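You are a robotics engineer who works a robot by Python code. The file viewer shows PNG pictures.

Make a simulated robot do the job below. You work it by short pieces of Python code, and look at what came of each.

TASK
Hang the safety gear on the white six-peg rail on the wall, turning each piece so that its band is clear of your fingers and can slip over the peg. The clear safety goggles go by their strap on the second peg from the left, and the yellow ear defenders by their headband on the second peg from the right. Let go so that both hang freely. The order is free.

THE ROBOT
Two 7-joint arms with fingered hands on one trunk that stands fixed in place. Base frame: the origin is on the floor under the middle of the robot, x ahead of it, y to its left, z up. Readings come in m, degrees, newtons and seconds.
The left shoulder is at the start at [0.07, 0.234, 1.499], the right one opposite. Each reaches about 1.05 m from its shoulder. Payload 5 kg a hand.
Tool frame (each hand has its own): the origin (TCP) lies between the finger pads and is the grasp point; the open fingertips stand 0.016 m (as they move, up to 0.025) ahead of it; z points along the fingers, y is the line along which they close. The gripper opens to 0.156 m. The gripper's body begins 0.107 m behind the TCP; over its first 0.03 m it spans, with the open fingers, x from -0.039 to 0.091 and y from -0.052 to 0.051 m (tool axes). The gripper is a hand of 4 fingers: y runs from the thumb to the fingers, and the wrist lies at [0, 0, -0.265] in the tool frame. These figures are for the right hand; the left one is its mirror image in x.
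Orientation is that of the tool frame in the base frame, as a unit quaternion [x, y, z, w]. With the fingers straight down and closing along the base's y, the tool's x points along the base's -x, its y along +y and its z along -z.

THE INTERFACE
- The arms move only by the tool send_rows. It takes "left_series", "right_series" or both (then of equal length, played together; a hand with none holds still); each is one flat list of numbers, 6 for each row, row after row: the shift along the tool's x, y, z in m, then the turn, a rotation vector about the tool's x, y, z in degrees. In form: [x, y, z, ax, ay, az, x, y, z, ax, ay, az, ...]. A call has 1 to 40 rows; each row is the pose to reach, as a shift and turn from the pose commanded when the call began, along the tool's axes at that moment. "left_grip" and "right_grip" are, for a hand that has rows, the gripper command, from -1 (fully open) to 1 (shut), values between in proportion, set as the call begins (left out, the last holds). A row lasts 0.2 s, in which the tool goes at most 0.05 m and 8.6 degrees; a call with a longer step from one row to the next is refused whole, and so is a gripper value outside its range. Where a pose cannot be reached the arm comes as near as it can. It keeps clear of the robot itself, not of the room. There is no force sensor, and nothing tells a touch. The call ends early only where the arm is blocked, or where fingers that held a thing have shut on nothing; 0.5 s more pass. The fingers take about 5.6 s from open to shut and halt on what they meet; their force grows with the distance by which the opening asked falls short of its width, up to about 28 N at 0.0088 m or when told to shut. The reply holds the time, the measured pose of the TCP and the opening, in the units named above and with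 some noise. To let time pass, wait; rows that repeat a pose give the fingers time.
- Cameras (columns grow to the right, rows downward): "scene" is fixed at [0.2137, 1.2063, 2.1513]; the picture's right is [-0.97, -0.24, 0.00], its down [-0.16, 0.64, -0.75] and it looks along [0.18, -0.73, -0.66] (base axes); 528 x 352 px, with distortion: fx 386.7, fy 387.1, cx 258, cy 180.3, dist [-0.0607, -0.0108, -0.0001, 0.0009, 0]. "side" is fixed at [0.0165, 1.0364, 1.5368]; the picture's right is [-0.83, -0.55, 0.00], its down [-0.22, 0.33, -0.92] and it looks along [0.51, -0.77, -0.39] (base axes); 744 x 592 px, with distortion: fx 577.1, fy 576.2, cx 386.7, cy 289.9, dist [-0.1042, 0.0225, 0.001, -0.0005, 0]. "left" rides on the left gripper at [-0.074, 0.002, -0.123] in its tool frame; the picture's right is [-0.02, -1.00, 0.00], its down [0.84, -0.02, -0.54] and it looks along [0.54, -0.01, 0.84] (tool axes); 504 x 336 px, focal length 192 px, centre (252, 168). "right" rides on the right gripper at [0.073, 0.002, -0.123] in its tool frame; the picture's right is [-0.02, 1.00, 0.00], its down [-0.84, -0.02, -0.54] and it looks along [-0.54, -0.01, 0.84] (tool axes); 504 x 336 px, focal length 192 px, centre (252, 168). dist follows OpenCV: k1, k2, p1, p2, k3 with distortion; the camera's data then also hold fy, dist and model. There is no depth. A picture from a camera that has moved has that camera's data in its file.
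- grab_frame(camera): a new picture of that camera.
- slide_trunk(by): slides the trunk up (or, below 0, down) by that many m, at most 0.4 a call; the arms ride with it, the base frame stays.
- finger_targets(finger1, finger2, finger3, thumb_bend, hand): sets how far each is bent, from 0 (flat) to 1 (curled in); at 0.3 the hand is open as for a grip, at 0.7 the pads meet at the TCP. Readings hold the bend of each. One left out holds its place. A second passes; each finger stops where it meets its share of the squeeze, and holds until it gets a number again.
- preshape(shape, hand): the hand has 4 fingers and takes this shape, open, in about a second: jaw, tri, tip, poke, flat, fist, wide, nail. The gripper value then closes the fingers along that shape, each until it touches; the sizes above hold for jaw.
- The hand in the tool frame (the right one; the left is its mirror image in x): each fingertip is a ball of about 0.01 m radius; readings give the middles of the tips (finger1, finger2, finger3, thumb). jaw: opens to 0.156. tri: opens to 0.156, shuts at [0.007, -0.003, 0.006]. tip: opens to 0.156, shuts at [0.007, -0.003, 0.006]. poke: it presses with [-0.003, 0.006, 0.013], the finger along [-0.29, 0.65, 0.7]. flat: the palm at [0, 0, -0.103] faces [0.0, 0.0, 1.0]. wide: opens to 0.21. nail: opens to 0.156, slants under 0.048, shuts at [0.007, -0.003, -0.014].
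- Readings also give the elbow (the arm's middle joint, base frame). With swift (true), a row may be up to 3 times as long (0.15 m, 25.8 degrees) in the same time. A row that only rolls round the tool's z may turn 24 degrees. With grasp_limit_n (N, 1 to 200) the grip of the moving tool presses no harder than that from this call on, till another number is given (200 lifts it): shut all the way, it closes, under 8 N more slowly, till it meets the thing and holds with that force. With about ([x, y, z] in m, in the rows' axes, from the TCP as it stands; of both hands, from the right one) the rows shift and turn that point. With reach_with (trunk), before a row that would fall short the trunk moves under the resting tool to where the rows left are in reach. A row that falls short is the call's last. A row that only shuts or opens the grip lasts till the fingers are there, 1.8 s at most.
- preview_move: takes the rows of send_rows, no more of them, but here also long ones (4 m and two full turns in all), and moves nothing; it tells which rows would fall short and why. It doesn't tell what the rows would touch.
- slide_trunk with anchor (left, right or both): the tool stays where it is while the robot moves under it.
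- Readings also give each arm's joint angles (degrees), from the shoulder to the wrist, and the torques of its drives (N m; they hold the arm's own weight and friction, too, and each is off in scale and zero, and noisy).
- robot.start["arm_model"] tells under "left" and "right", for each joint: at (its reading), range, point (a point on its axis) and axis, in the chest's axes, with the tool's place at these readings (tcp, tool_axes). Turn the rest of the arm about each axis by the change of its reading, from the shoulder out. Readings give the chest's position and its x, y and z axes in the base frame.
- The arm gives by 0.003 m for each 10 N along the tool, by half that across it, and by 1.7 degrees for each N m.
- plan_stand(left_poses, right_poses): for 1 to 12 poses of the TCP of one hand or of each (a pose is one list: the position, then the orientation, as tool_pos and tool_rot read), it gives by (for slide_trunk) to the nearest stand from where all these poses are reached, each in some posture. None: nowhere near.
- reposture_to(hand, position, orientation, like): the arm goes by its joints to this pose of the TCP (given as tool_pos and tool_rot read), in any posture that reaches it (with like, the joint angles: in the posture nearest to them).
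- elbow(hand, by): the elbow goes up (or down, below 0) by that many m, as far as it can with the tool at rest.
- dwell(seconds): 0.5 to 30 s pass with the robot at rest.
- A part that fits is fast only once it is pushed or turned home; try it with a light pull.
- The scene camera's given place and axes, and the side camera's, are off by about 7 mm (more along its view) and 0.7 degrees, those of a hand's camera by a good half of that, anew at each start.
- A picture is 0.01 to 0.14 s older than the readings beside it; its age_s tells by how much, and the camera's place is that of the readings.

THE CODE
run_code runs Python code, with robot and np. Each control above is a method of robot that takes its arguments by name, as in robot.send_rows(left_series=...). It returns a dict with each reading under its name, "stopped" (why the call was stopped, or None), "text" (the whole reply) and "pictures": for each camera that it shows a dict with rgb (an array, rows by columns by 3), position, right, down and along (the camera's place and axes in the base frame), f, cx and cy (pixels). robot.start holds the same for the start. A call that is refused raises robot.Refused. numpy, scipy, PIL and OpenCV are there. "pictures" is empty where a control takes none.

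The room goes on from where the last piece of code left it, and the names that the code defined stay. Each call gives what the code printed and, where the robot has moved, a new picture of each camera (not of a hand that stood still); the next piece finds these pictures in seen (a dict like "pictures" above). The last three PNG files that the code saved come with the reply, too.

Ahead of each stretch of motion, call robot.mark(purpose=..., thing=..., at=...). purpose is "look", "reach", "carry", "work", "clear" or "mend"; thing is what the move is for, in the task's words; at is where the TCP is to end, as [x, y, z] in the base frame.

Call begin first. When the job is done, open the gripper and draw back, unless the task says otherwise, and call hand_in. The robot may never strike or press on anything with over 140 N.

Request:
begin()

```text
The code runs in /workdir/runs/start0.
clock: 0.0
left_tool_pos: [0.5276, 0.081, 1.3613]
left_tool_rot: [0.0, 1.0, 0.001, 0.001]
left_finger_gap: 0.1561
left_shape: jaw
left_bend: [0.3, 0.3, 0.3, 0.3]
left_fingertips: [[-0.0218, 0.0877, 0.0054], [0.0218, 0.0883, 0.0063], [0.0224, -0.088, 0.0059], [-0.0216, -0.0878, 0.006]]
left_joint angles: [84.1, 40.9, -66.7, 101.2, -90.7, 109.9, -30.7]
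left_joint torques: [20.5, 0.44, 13.47, 0.91, 1.35, 0.04, 0.01]
left_elbow: [0.3561, 0.4411, 1.4822]
right_tool_pos: [0.4346, -0.3102, 1.3503]
right_tool_rot: [0.002, 1.0, 0.001, 0.002]
right_finger_gap: 0.1557
right_shape: jaw
right_bend: [0.3, 0.3, 0.3, 0.3]
right_fingertips: [[0.0225, 0.0867, 0.0054], [-0.0219, 0.0869, 0.0058], [-0.0221, -0.087, 0.0054], [0.0211, -0.0878, 0.0056]]
right_joint angles: [4.0, 109.9, 5.2, 121.8, -68.3, 87.1, 121.7]
right_joint torques: [13.34, 16.71, 12.72, -5.32, 1.37, 0.08, -0.01]
right_elbow: [0.0923, -0.5625, 1.6226]
trunk travel left (down, up): [-0.884, 0.056]
chest position: [0.0008, -0.0011, 1.4978]
chest axes: [[1.0, -0.0004, -0.0001], [0.0004, 1.0, 0.0001], [0.0001, -0.0001, 1.0]]
at 0 s; pictures: scene, right, left, side
```

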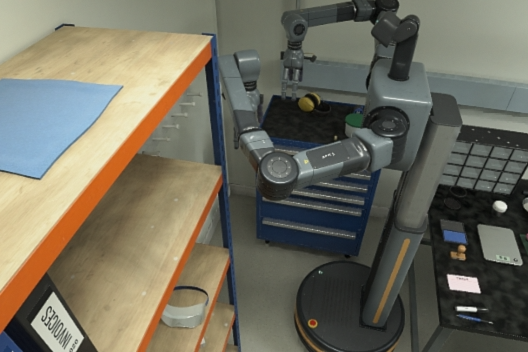

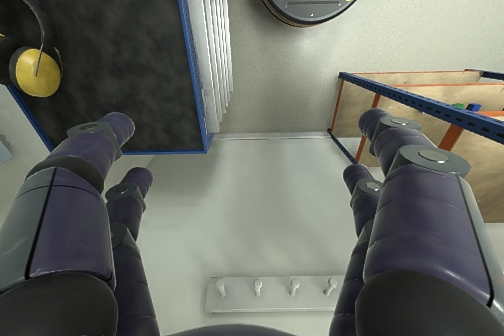

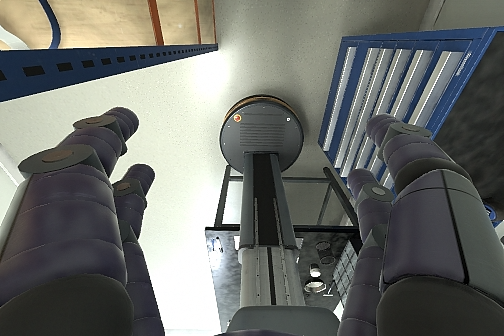

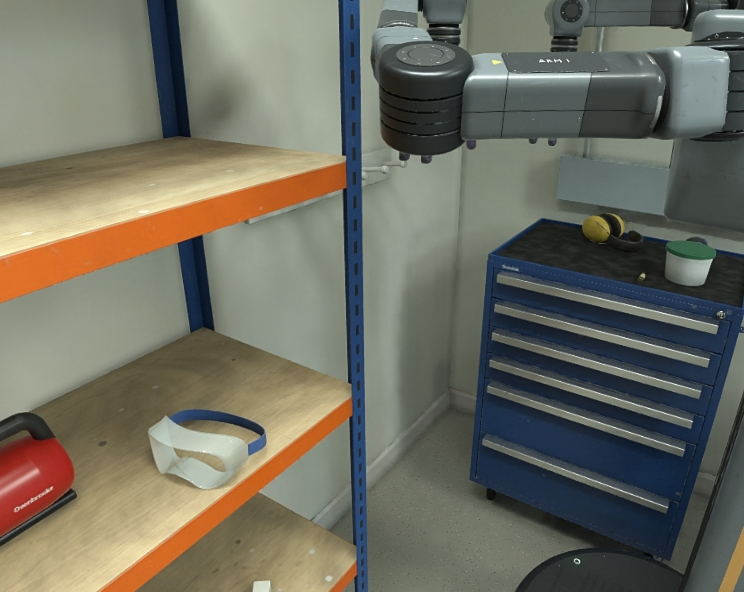

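```python
import numpy as np, cv2
from PIL import Image
S=robot.start
print(S.keys())
for k,p in S['pictures'].items():
    print(k,{kk:(vv if kk!='rgb' else vv.shape) for kk,vv in p.items()})
import json
print(S['arm_model'])
def save(rgb,name,box=None,s=2):
    im=Image.fromarray(np.asarray(rgb).astype(np.uint8))
    if box: im=im.crop(box)
    im=im.resize((int(im.width*s),int(im.height*s)),Image.BICUBIC)
    im.save(name)
save(S['pictures']['scene']['rgb'],'a.png',s=2.5)
save(S['pictures']['side']['rgb'],'b.png',s=2)
save(S['pictures']['right']['rgb'],'c.png',s=2.5)
```

```text
dict_keys(['stopped', 'text', 'clock', 'left_tool_pos', 'left_tool_rot', 'left_finger_gap', 'left_shape', 'left_bend', 'left_fingertips', 'left_joint angles', 'left_joint torques', 'left_elbow', 'right_tool_pos', 'right_tool_rot', 'right_finger_gap', 'right_shape', 'right_bend', 'right_fingertips', 'right_joint angles', 'right_joint torques', 'right_elbow', 'trunk travel left (down, up)', 'chest position', 'chest axes', 'pictures', 'arm_model'])
scene {'position': array([0.2137, 1.2063, 2.1513]), 'right': array([-0.9718, -0.2359,  0.    ]), 'down': array([-0.1563,  0.6438, -0.749 ]), 'along': array([ 0.1767, -0.7279, -0.6625]), 'f': 386.7, 'cx': 258.0, 'cy': 180.3, 'fy': 387.1, 'dist': array([-0.0607, -0.0108, -0.0001,  0.0009,  0.    ]), 'model': 'radial', 'age_s': 0.082, 'rgb': (352, 528, 3)}
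right {'position': array([ 0.361 , -0.3101,  1.4737]), 'right': array([ 2.790e-02,  9.996e-01, -4.000e-04]), 'down': array([ 0.8378, -0.0232,  0.5454]), 'along': array([ 0.5452, -0.0156, -0.8382]), 'f': 192.5, 'cx': 252.0, 'cy': 168.0, 'age_s': 0.019, 'rgb': (336, 504, 3)}
left {'position': array([0.601 , 0.0826, 1.4845]), 'right': array([ 0.0235, -0.9997,  0.0015]), 'down': array([-0.8391, -0.0189,  0.5437]), 'along': array([-0.5435, -0.014 , -0.8393]), 'f': 192.5, 'cx': 252.0, 'cy': 168.0, 'age_s': 0.05, 'rgb': (336, 504, 3)}
side {'position': array([0.0165, 1.0364, 1.5368]), 'right': array([-0.8326, -0.5539,  0.    ]), 'down': array([-0.2167,  0.3257, -0.9203]), 'along': array([ 0.5097, -0.7662, -0.3912]), 'f': 577.1, 'cx': 386.7, 'cy': 289.9, 'fy': 576.2, 'dist': array([-0.1042,  0.0225,  0.001 , -0.0005,  0.    ]), 'model': 'radial', 'age_s': 0.078, 'rgb': (592, 744, 3)}
{'left': {'at': [84.1, 40.89, -66.67, 101.21, -90.72, 109.92, -30.7], 'range': [[-66.0, 170.0], [-23.0, 147.0], [-147.0, 147.0], [2.0, 144.0], [-164.0, 164.0], [-115.0, 115.0], [-172.0, 172.0]], 'point': [[0.0698, 0.1572, 0.0001], [0.0698, 0.2338, 0.0001], [0.1491, 0.3028, -0.0081], [0.355, 0.441, -0.0163], [0.4482, 0.3483, 0.0294], [0.5279, 0.0814, 0.1274], [0.5279, 0.0814, 0.0724]], 'axis': [[0.0, -1.0, 0.0001], [0.1027, 0.0001, 0.9947], [-0.752, -0.6545, 0.0777], [0.1636, -0.2995, -0.94], [-0.4801, 0.8082, -0.341], [0.8597, 0.5108, 0.0002], [-0.0004, 0.0002, 1.0]], 'slides': [False, False, False, False, False, False, False], 'tcp': [0.528, 0.0814, -0.1372], 'tool_axes': [[-1.0, -0.0002, -0.0004], [-0.0002, 1.0, -0.0002], [0.0004, -0.0002, -1.0]]}, 'right': {'at': [3.96, 109.93, 5.19, 121.79, -68.28, 87.13, 121.67], 'range': [[-66.0, 170.0], [-23.0, 147.0], [-147.0, 147.0], [2.0, 144.0], [-164.0,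 164.0], [-115.0, 115.0], [-172.0, 172.0]], 'point': [[0.0698, -0.1568, 0.0001], [0.0698, -0.2334, 0.0001], [0.0673, -0.3325, 0.036], [0.0939, -0.5627, 0.1247], [0.2256, -0.5179, 0.1303], [0.4349, -0.3102, 0.1163], [0.435, -0.3102, 0.0613]], 'axis': [[0.0, -1.0, 0.0001], [-0.9976, 0.0, -0.0692], [-0.0236, -0.94, 0.3402], [-0.155, 0.3396, 0.9277], [0.8519, 0.5214, -0.0486], [-0.5221, 0.8529, -0.0005], [0.0015, 0.0003, -1.0]], 'slides': [False, False, False, False, False, False, False], 'tcp': [0.4354, -0.3101, -0.1483], 'tool_axes': [[-1.0, 0.0035, -0.0015], [0.0035, 1.0, 0.0003], [0.0015, 0.0003, -1.0]]}}
at 0 s; pictures: a.png, b.png, c.png
```

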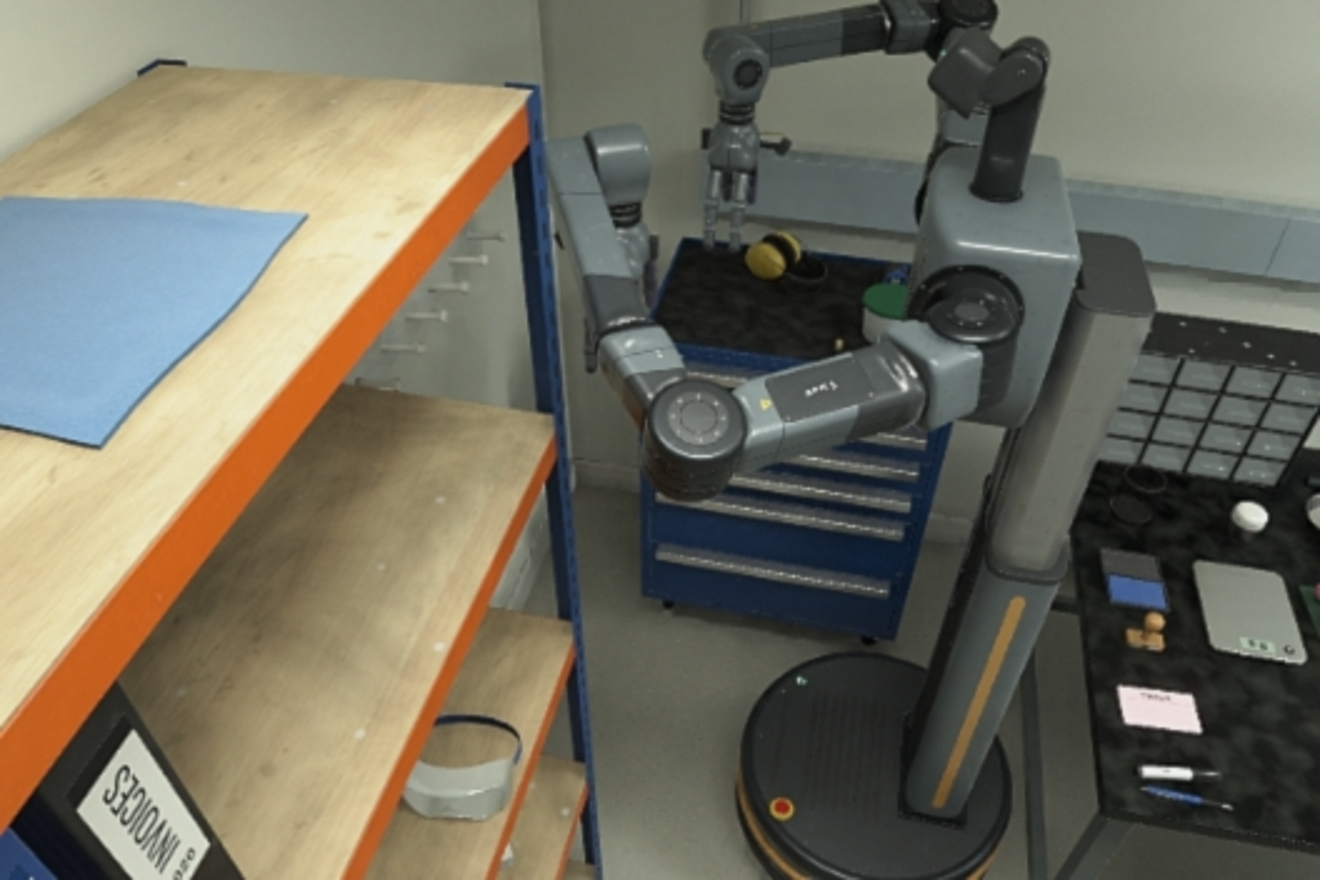

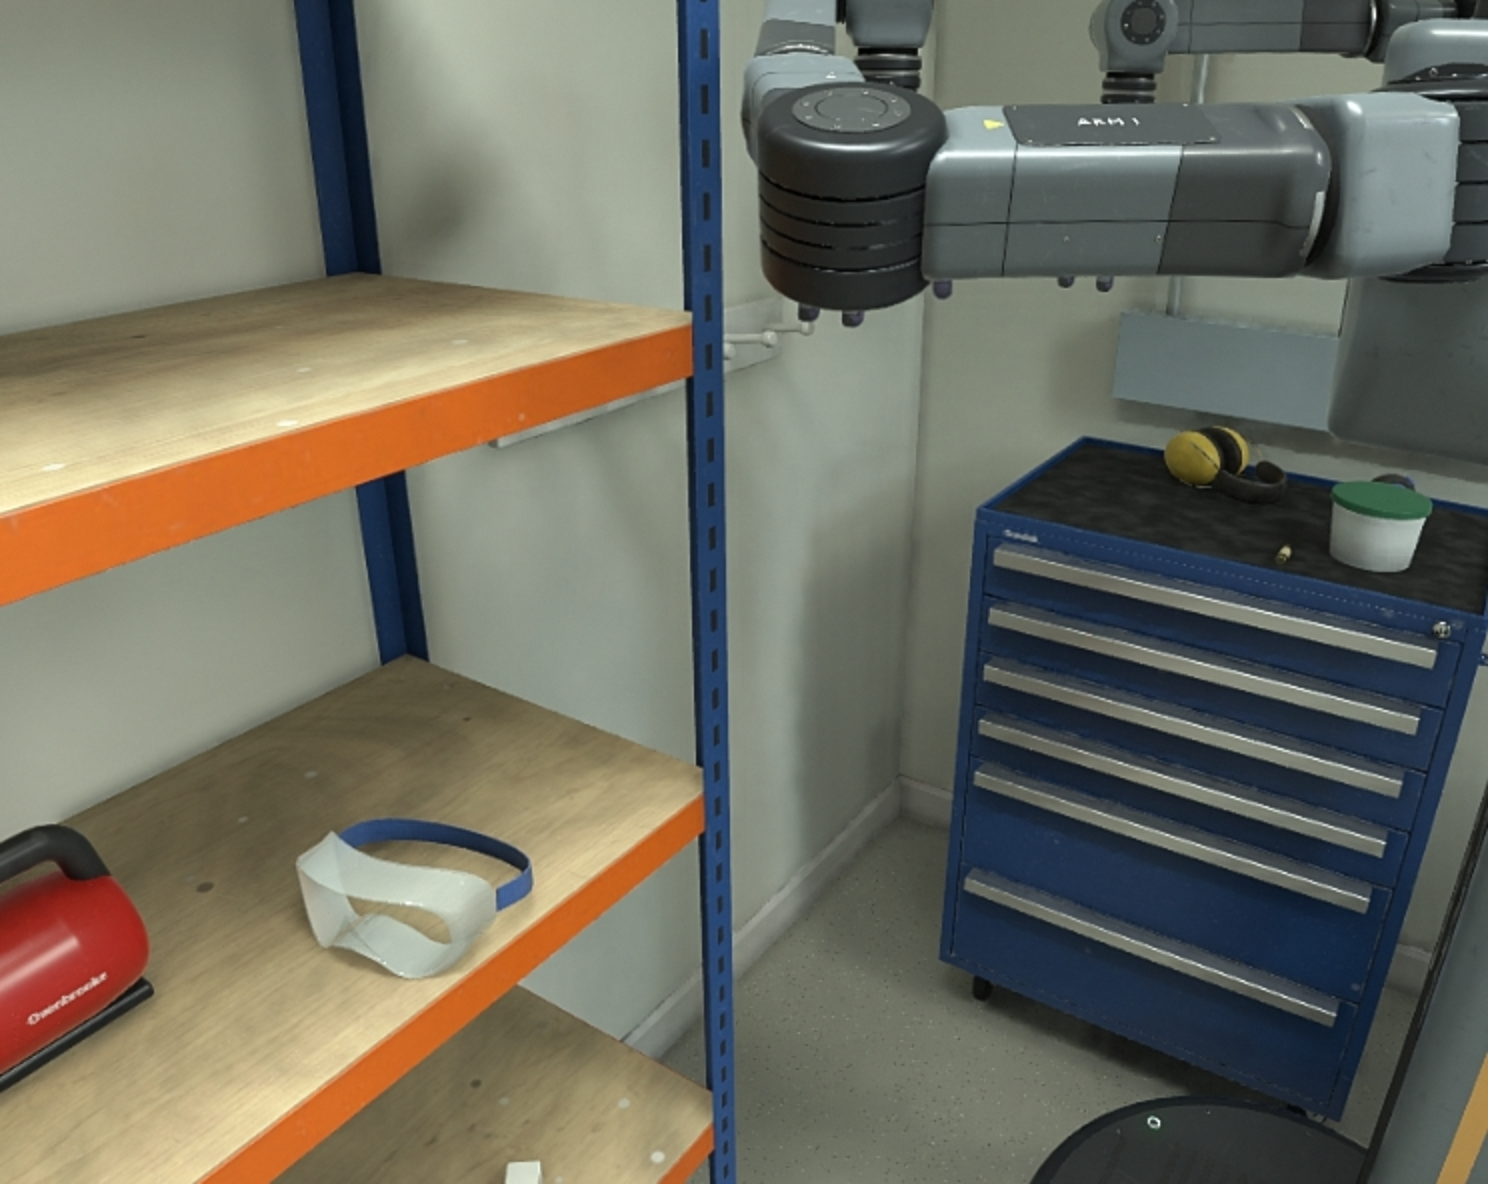

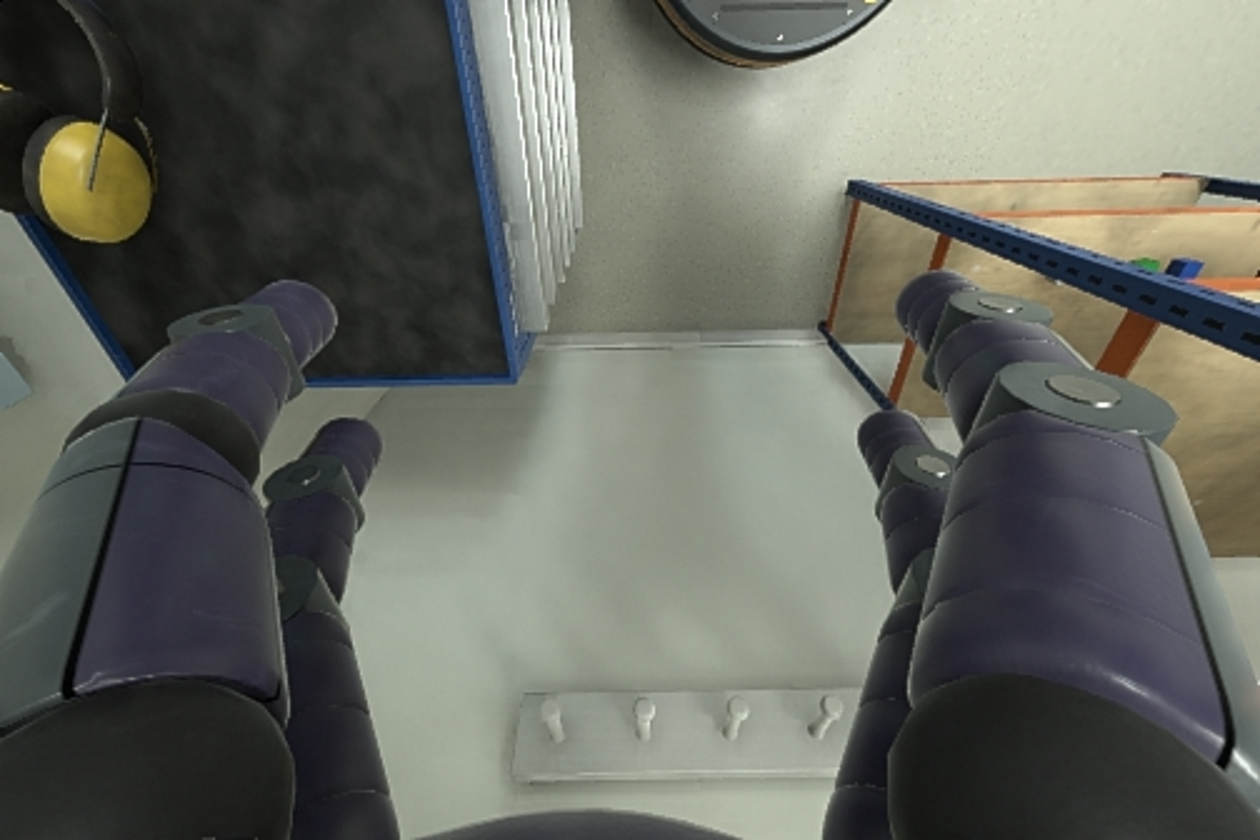

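```python
P0=S['pictures']
def K_of(p):
    return np.array([[p['f'],0,p['cx']],[0,p.get('fy',p['f']),p['cy']],[0,0,1.]])
def ray(p,u,v):
    if 'dist' in p and p['dist'] is not None:
        x,y=cv2.undistortPoints(np.array([[[u,v]]],float),K_of(p),np.array(p['dist'],float))[0,0]
    else:
        x,y=(u-p['cx'])/p['f'],(v-p['cy'])/p['f']
    d=x*np.array(p['right'])+y*np.array(p['down'])+np.array(p['along'])
    return np.array(p['position'],float),d/np.linalg.norm(d)
def proj(p,X):
    X=np.atleast_2d(np.array(X,float))-np.array(p['position'])
    c=np.stack([X@p['right'],X@p['down'],X@p['along']],1)
    d=np.array(p['dist'],float) if 'dist' in p and p['dist'] is not None else np.zeros(5)
    uv,_=cv2.projectPoints(c,np.zeros(3),np.zeros(3),K_of(p),d)
    return uv[:,0,:]
def tri(obs):
    A=np.zeros((3,3));b=np.zeros(3)
    rs=[ray(p,u,v) for p,u,v in obs]
    for o,d in rs:
        M=np.eye(3)-np.outer(d,d);A+=M;b+=M@o
    X=np.linalg.solve(A,b)
    return X,[float(np.linalg.norm((np.eye(3)-np.outer(d,d))@(X-o))) for o,d in rs]
def onplane(p,u,v,ax,val):
    o,d=ray(p,u,v);return o+d*(val-o[ax])/d[ax]
from PIL import ImageDraw
def zoom(p,name,box,s=6,step=10,pts=None,gain=1.0):
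    rgb=p['rgb'] if isinstance(p,dict) else p
    a=np.asarray(rgb).astype(float)
    if gain!=1.0: a=255*np.clip(a/255,0,1)**(1/gain)
    im=Image.fromarray(a.astype(np.uint8)).crop(box)
    im=im.resize((int(im.width*s),int(im.height*s)),Image.BICUBIC)
    d=ImageDraw.Draw(im)
    for u in range((box[0]//step+1)*step,box[2],step):
        x=(u-box[0]+.5)*s; d.line([x,0,x,8],fill=(255,0,0)); d.text((x+2,8),str(u),fill=(255,0,0))
        for v in range((box[1]//step+1)*step,box[3],step):
            y=(v-box[1]+.5)*s; d.point([(x,y),(x+1,y),(x-1,y),(x,y+1),(x,y-1)],fill=(255,0,0))
    for v in range((box[1]//step+1)*step,box[3],step):
        y=(v-box[1]+.5)*s; d.line([0,y,8,y],fill=(255,0,0)); d.text((10,y-5),str(v),fill=(255,0,0))
    if pts is not None:
        for u,v in pts:
            x=(u-box[0]+.5)*s;y=(v-box[1]+.5)*s
            d.ellipse([x-2,y-2,x+2,y+2],fill=(0,255,0))
    im.save(name)
def avg(cam,n=6):
    fs=[robot.grab_frame(camera=cam) for i in range(n)]
    ps=[f['pictures'][cam] for f in fs]
    p=dict(ps[-1]);p['rgb']=np.mean([np.asarray(q['rgb'],float) for q in ps],0)
    p['position']=np.mean([q['position'] for q in ps],0)
    for k in ['right','down','along']:
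        v=np.mean([q[k] for q in ps],0);p[k]=v/np.linalg.norm(v)
    return p
A0={c:avg(c) for c in ['scene','side','left','right']}
zoom(A0['side'],'a.png',(120,380,300,510),s=7)
zoom(A0['side'],'b.png',(560,195,730,300),s=7,gain=1.5)
zoom(A0['scene'],'c.png',(130,70,360,170),s=6,gain=1.3)
```

```text
at 0 s; pictures: a.png, b.png, c.png
```

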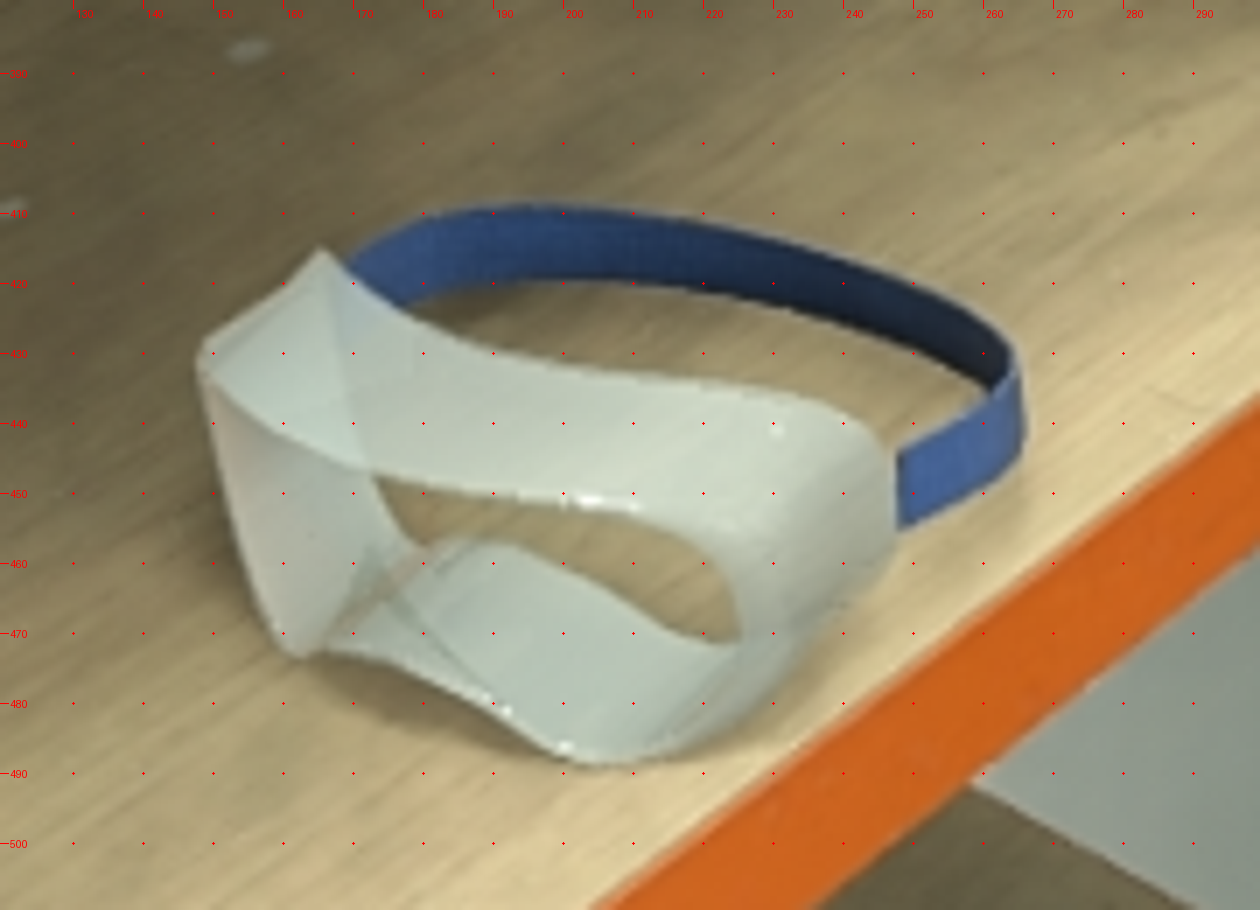

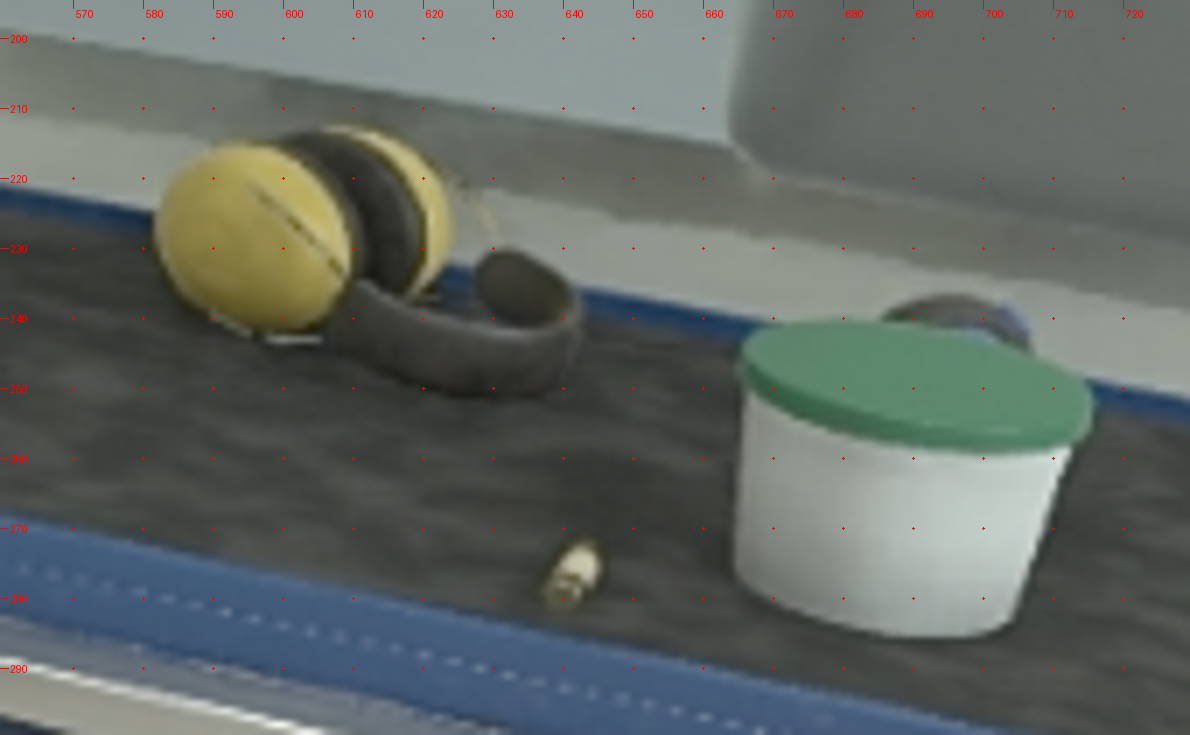

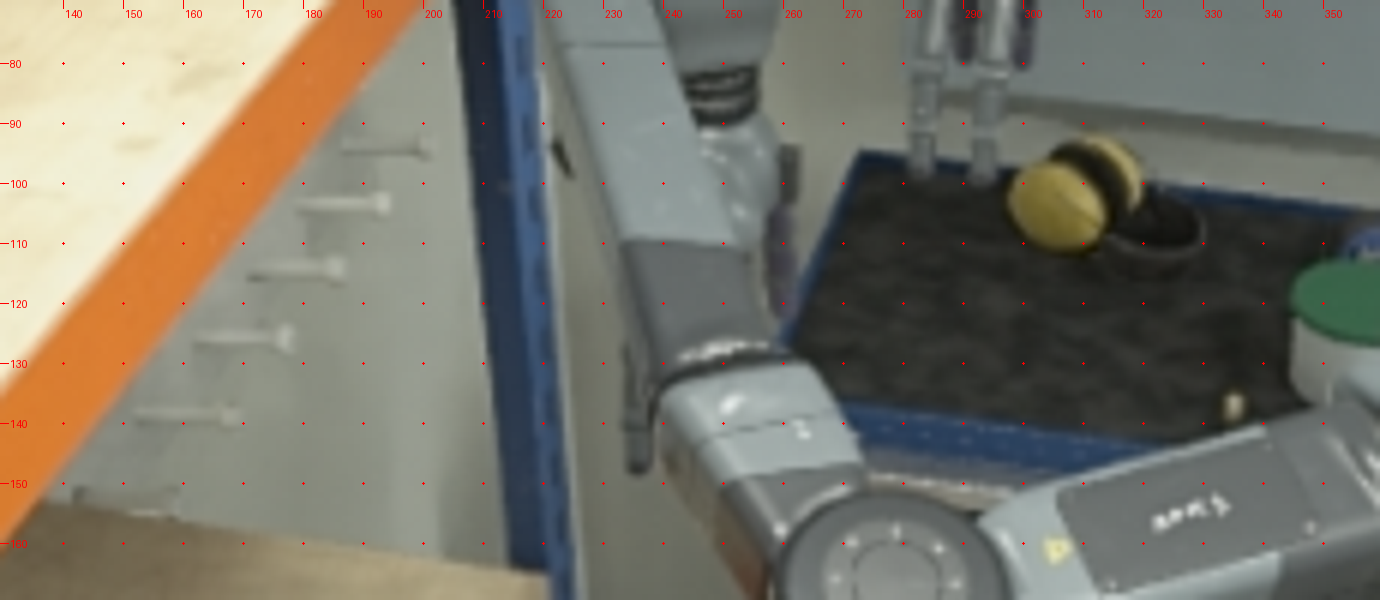

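```python
zoom(A0['right'],'a.png',(195,260,355,325),s=8)
zoom(A0['scene'],'b.png',(140,230,260,352),s=8)
zoom(A0['left'],'c.png',(0,0,250,130),s=6,step=20)
```

```text
at 0 s; pictures: a.png, b.png, c.png
```

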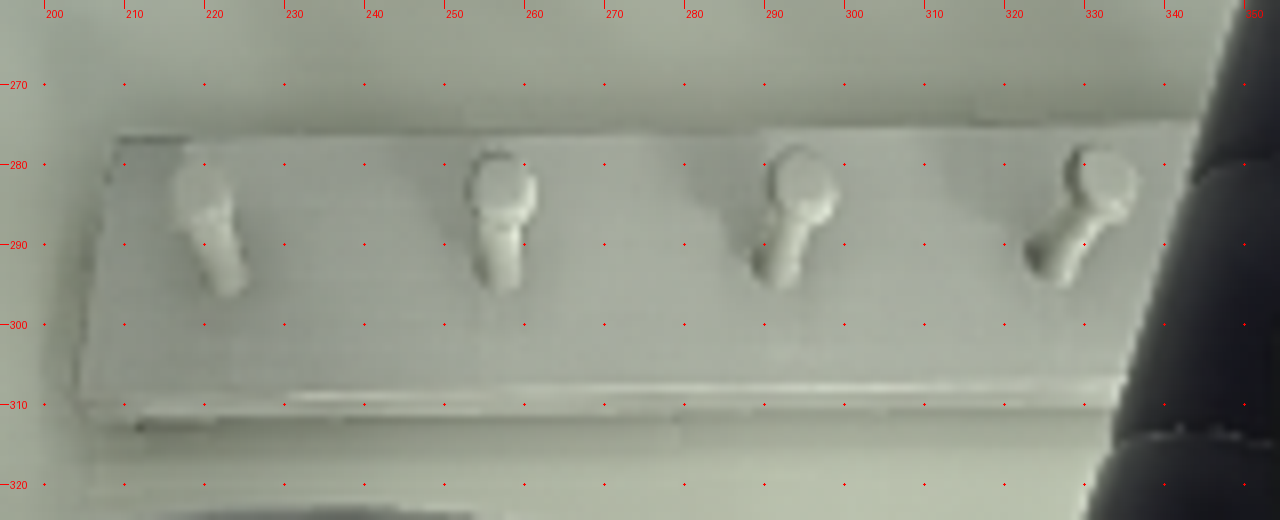

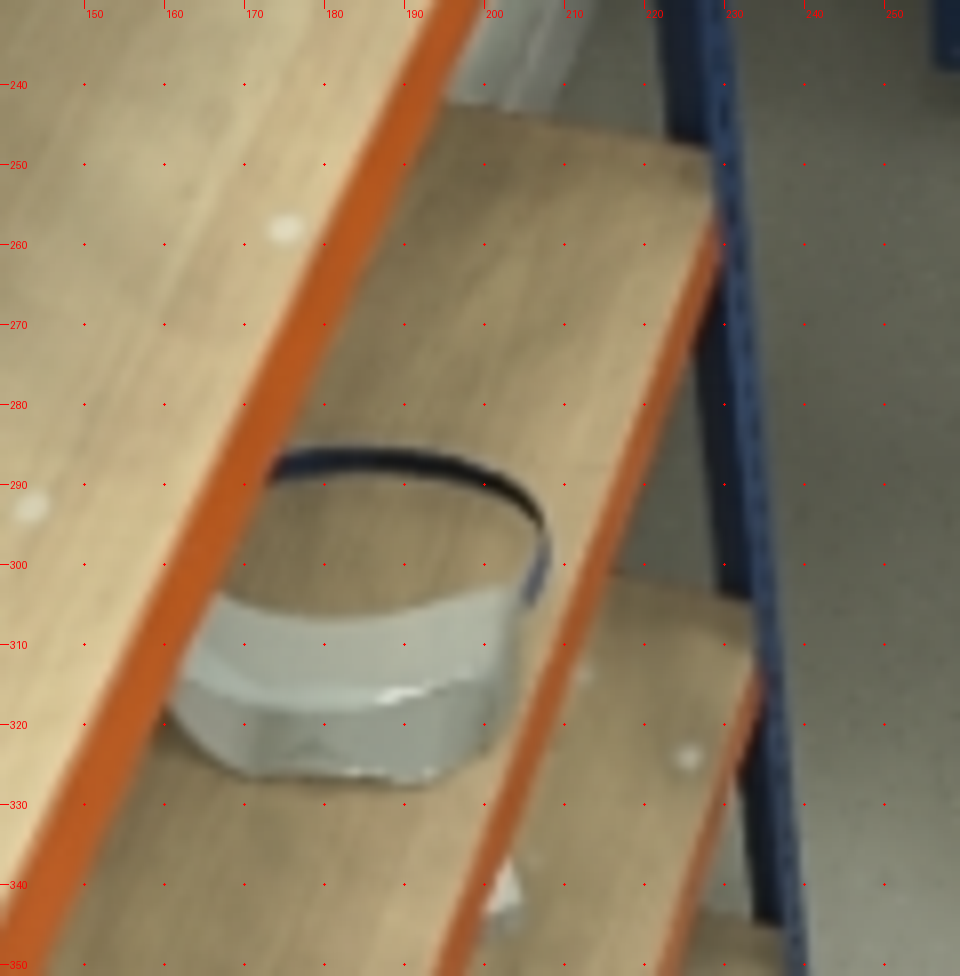

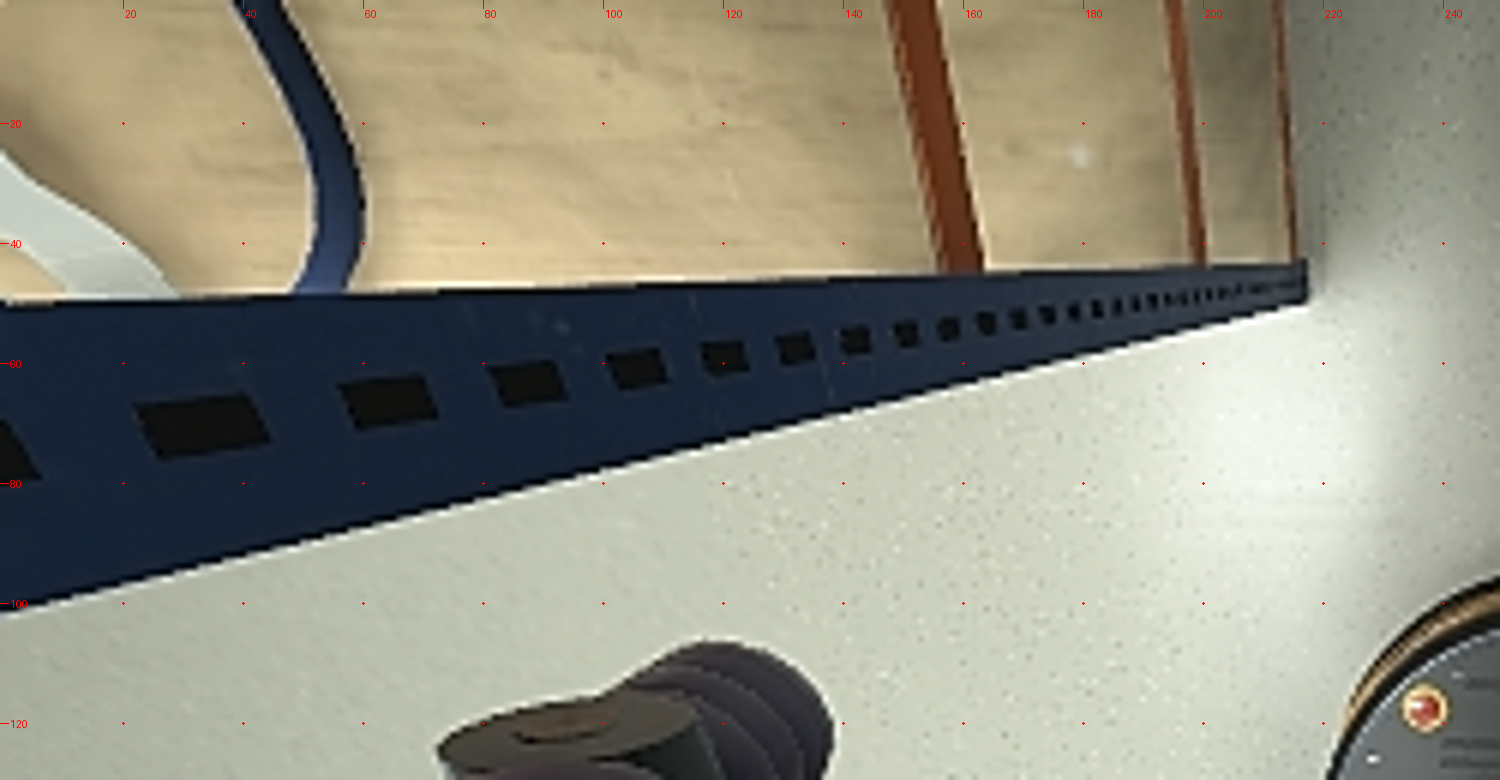

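```python
zoom(A0['right'],'a.png',(0,0,240,170),s=6,step=20,gain=1.8)
zoom(A0['side'],'b.png',(230,130,430,240),s=7)
zoom(A0['side'],'c.png',(170,300,380,440),s=6)
```

```text
at 0 s; pictures: a.png, b.png, c.png
```

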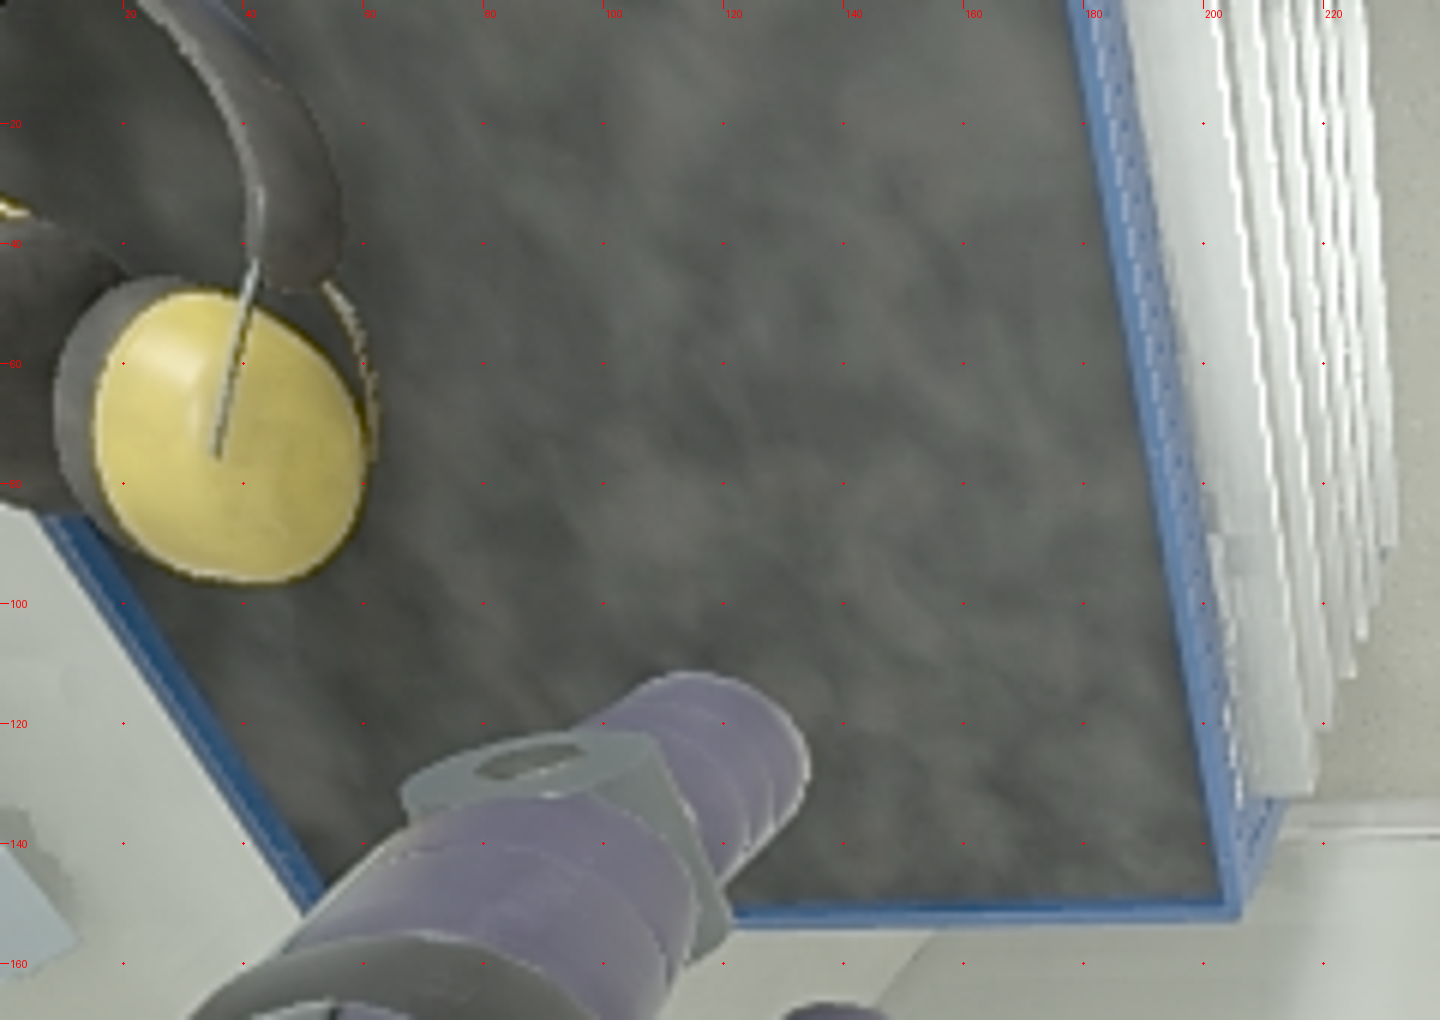

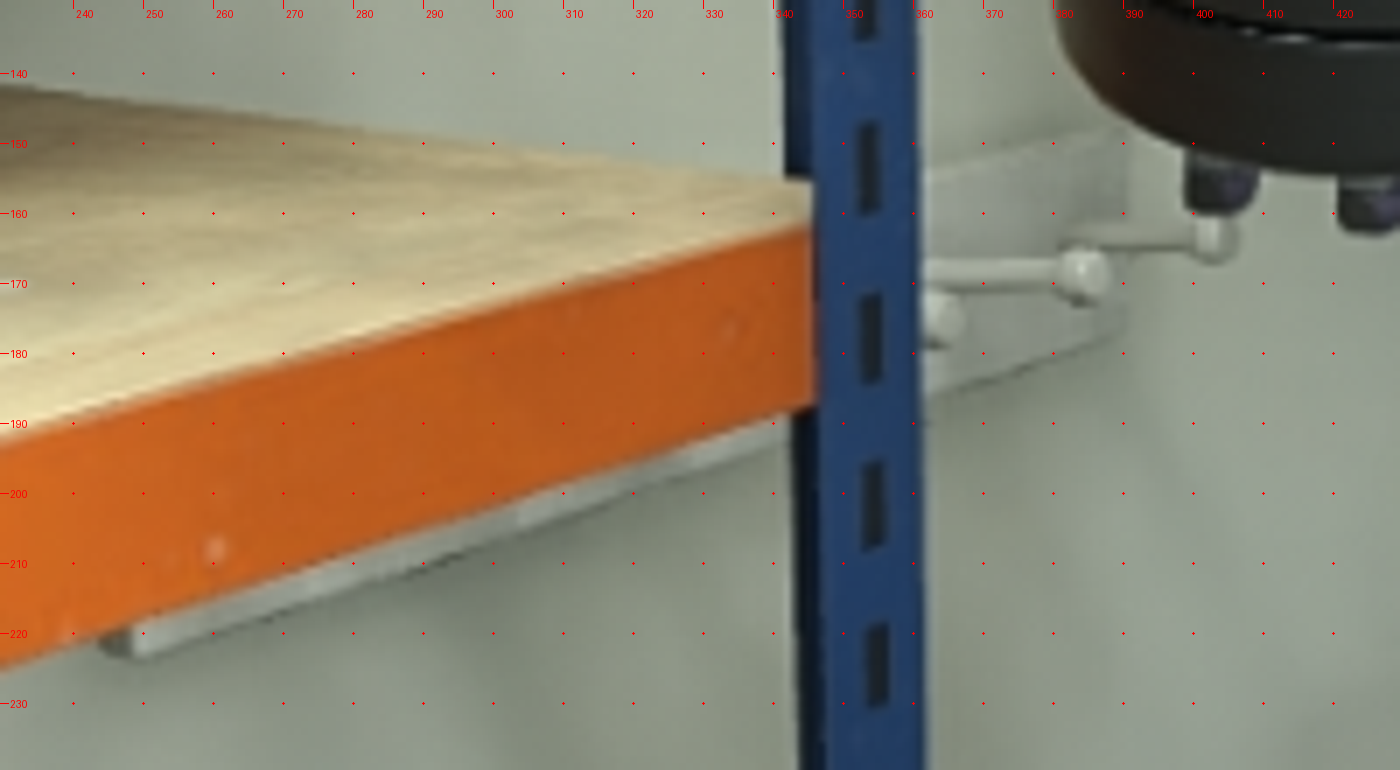

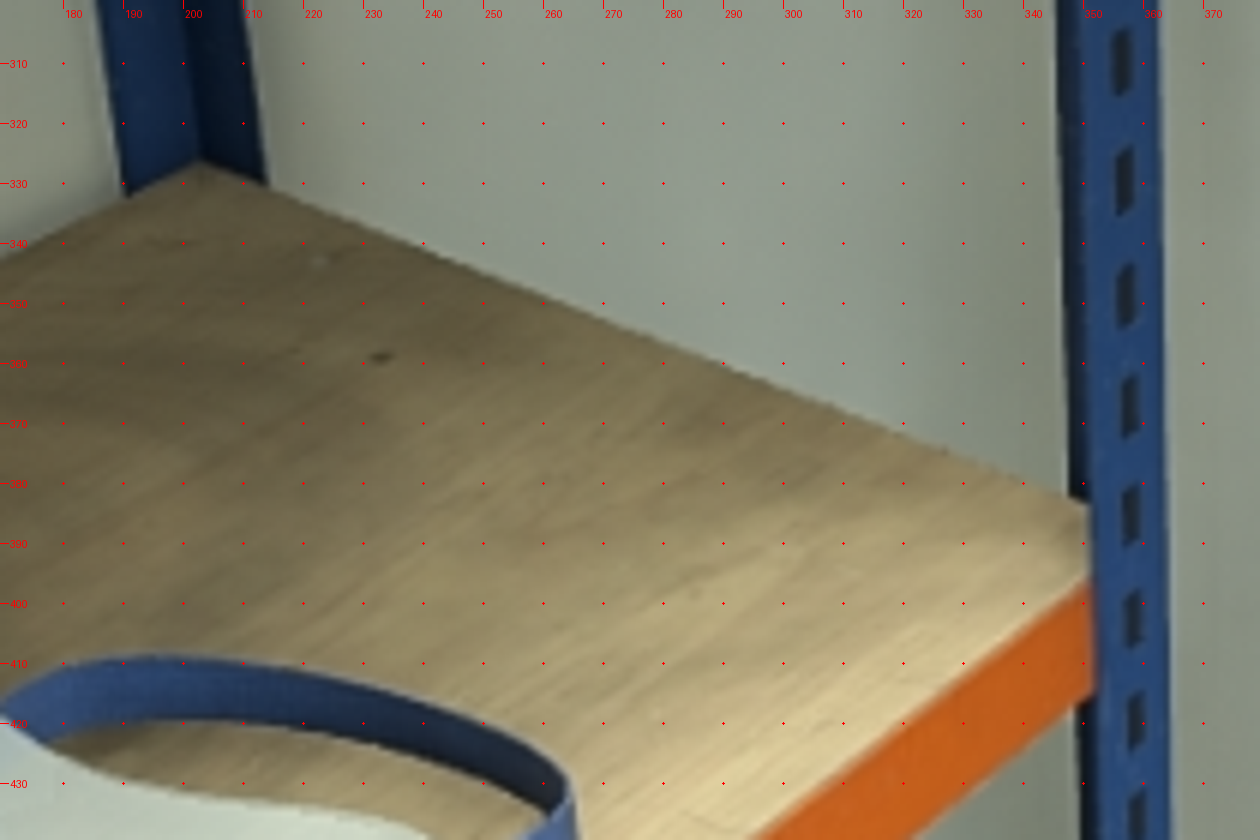

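```python
np.set_printoptions(precision=4,suppress=True,linewidth=150)
sc,sd,L0,R0=A0['scene'],A0['side'],A0['left'],A0['right']
def T(n,obs):
    X,e=tri(obs);print(n,X,np.round(e,4));return X
T('p6',[(R0,219.8,283.5),(sc,200,94),(sd,403.3,163.5)])
T('p5',[(R0,257.3,283),(sc,193,103.2),(sd,384.3,169)])
T('p4',[(R0,294.8,282.7),(sc,185.5,114),(sd,363.5,175)])
T('p3',[(R0,332.3,282.3),(sc,177,125.7)])
T('b6',[(R0,223,294),(sc,186,94),(sd,381,164)])
T('b5',[(R0,257,293.3),(sc,179,103.5)])
T('b4',[(R0,291.7,292.7),(sc,171,114.5)])
T('b3',[(R0,326,292.3),(sc,162,126)])
T('cab corner front',[(R0,205.5,152.5),(sd,489.5,254.5)])
T('cab corner back',[(sc,273,94.7),(sd,542,218)])
T('cup near',[(R0,37,72),(sd,595.5,228),(sc,305.5,103.5)])
T('wire end near',[(R0,35.5,75.5),(sd,595,220.5)])
T('wire band near',[(R0,42,43),(sd,609.5,234.5)])
T('band apex',[(sc,329.5,108),(sd,642.5,241)])
T('brass',[(sc,335,137),(sd,641.5,276)])
T('shelf corner',[(sc,228.5,248),(sd,351,383.5)])
T('shelf corner2',[(sc,229,255.5),(sd,351.5,395.5)])
T('upper shelf corner',[(sc,220.5,165.5),(sd,345.5,155.5)])
T('strap end',[(sc,205.3,304),(sd,248,450)])
```

```text
p6 [ 0.9093 -0.4077  1.208 ] [0.006  0.0114 0.0138]
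p5 [ 0.9085 -0.3068  1.2095] [0.0055 0.0094 0.0129]
p4 [ 0.9074 -0.2057  1.2102] [0.0053 0.0098 0.0129]
p3 [ 0.9042 -0.1085  1.2046] [0.0039 0.0039]
b6 [ 0.9874 -0.4082  1.1986] [0.0061 0.0126 0.0143]
b5 [ 0.9802 -0.3108  1.1938] [0.0056 0.0056]
b4 [ 0.9785 -0.2086  1.1938] [0.006 0.006]
b3 [ 0.9789 -0.1081  1.194 ] [0.0057 0.0057]
cab corner front [ 0.6386 -0.4547  0.9709] [0.0082 0.0082]
cab corner back [ 0.6173 -0.8245  1.0037] [0.0031 0.0031]
cup near [ 0.4107 -0.7612  1.017 ] [0.0126 0.0121 0.0063]
wire end near [ 0.4133 -0.7418  1.0487] [0.01 0.01]
wire band near [ 0.3593 -0.7207  1.0195] [0.0101 0.0101]
band apex [ 0.2722 -0.7477  1.0069] [0.0025 0.0025]
brass [ 0.2192 -0.4886  0.9909] [0.0056 0.0056]
shelf corner [0.5434 0.3444 0.9936] [0.0084 0.0084]
shelf corner2 [0.5333 0.3632 0.9799] [0.0041 0.0041]
upper shelf corner [0.5509 0.3345 1.3875] [0.0069 0.0069]
strap end [0.5425 0.5956 1.0119] [0.0044 0.0044]
at 0 s; pictures: none, as the robot has not moved
```

```python
from scipy.spatial.transform import Rotation as Rot
def pose(r,h): return np.array(r[h+'_tool_pos'],float),Rot.from_quat(r[h+'_tool_rot'])
def tips(r,h):
    p,R=pose(r,h);return p+R.apply(np.array(r[h+'_fingertips']))
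tl,tr_=tips(S,'left'),tips(S,'right')
print(tl,tr_)
print(proj(sd,tl),proj(sd,tr_));print(proj(sc,tl),proj(sc,tr_))
print(proj(R0,tr_),proj(L0,tl))
zoom(sd,'a.png',(385,110,575,180),s=8,pts=np.vstack([proj(sd,tl),proj(sd,tr_)]))
zoom(sc,'b.png',(210,0,350,160),s=8,pts=np.vstack([proj(sc,tl),proj(sc,tr_)]),gain=1.4)
zoom(sd,'c.png',(460,190,744,592),s=3,step=20,gain=1.3)
```

```text
[[ 0.5494  0.1687  1.3561]
 [ 0.5058  0.1693  1.3551]
 [ 0.5052 -0.007   1.3552]
 [ 0.5492 -0.0068  1.3552]] [[ 0.4125 -0.2234  1.345 ]
 [ 0.4569 -0.2234  1.3448]
 [ 0.4564 -0.3973  1.3448]
 [ 0.4132 -0.3979  1.3444]]
[[407.7051 158.1236]
 [429.1185 161.3005]
 [474.0026 147.9225]
 [453.9602 145.8429]] [[554.8836 144.1613]
 [535.5398 142.2864]
 [560.132  133.9044]
 [577.4235 135.681 ]]
[[234.5368 144.2905]
 [246.6312 146.3811]
 [258.7806 119.3917]
 [247.5334 117.9462]] [[292.5208  96.9876]
 [282.0713  95.776 ]
 [289.4593  77.3053]
 [298.9128  78.3803]]
[[378.0806 126.3886]
 [360.2642 177.669 ]
 [151.2913 181.8752]
 [131.8063 133.51  ]] [[126.8565 127.7518]
 [144.1697 177.5537]
 [355.614  181.9831]
 [374.7348 132.8722]]
at 0 s; pictures: a.png, b.png, c.png
```

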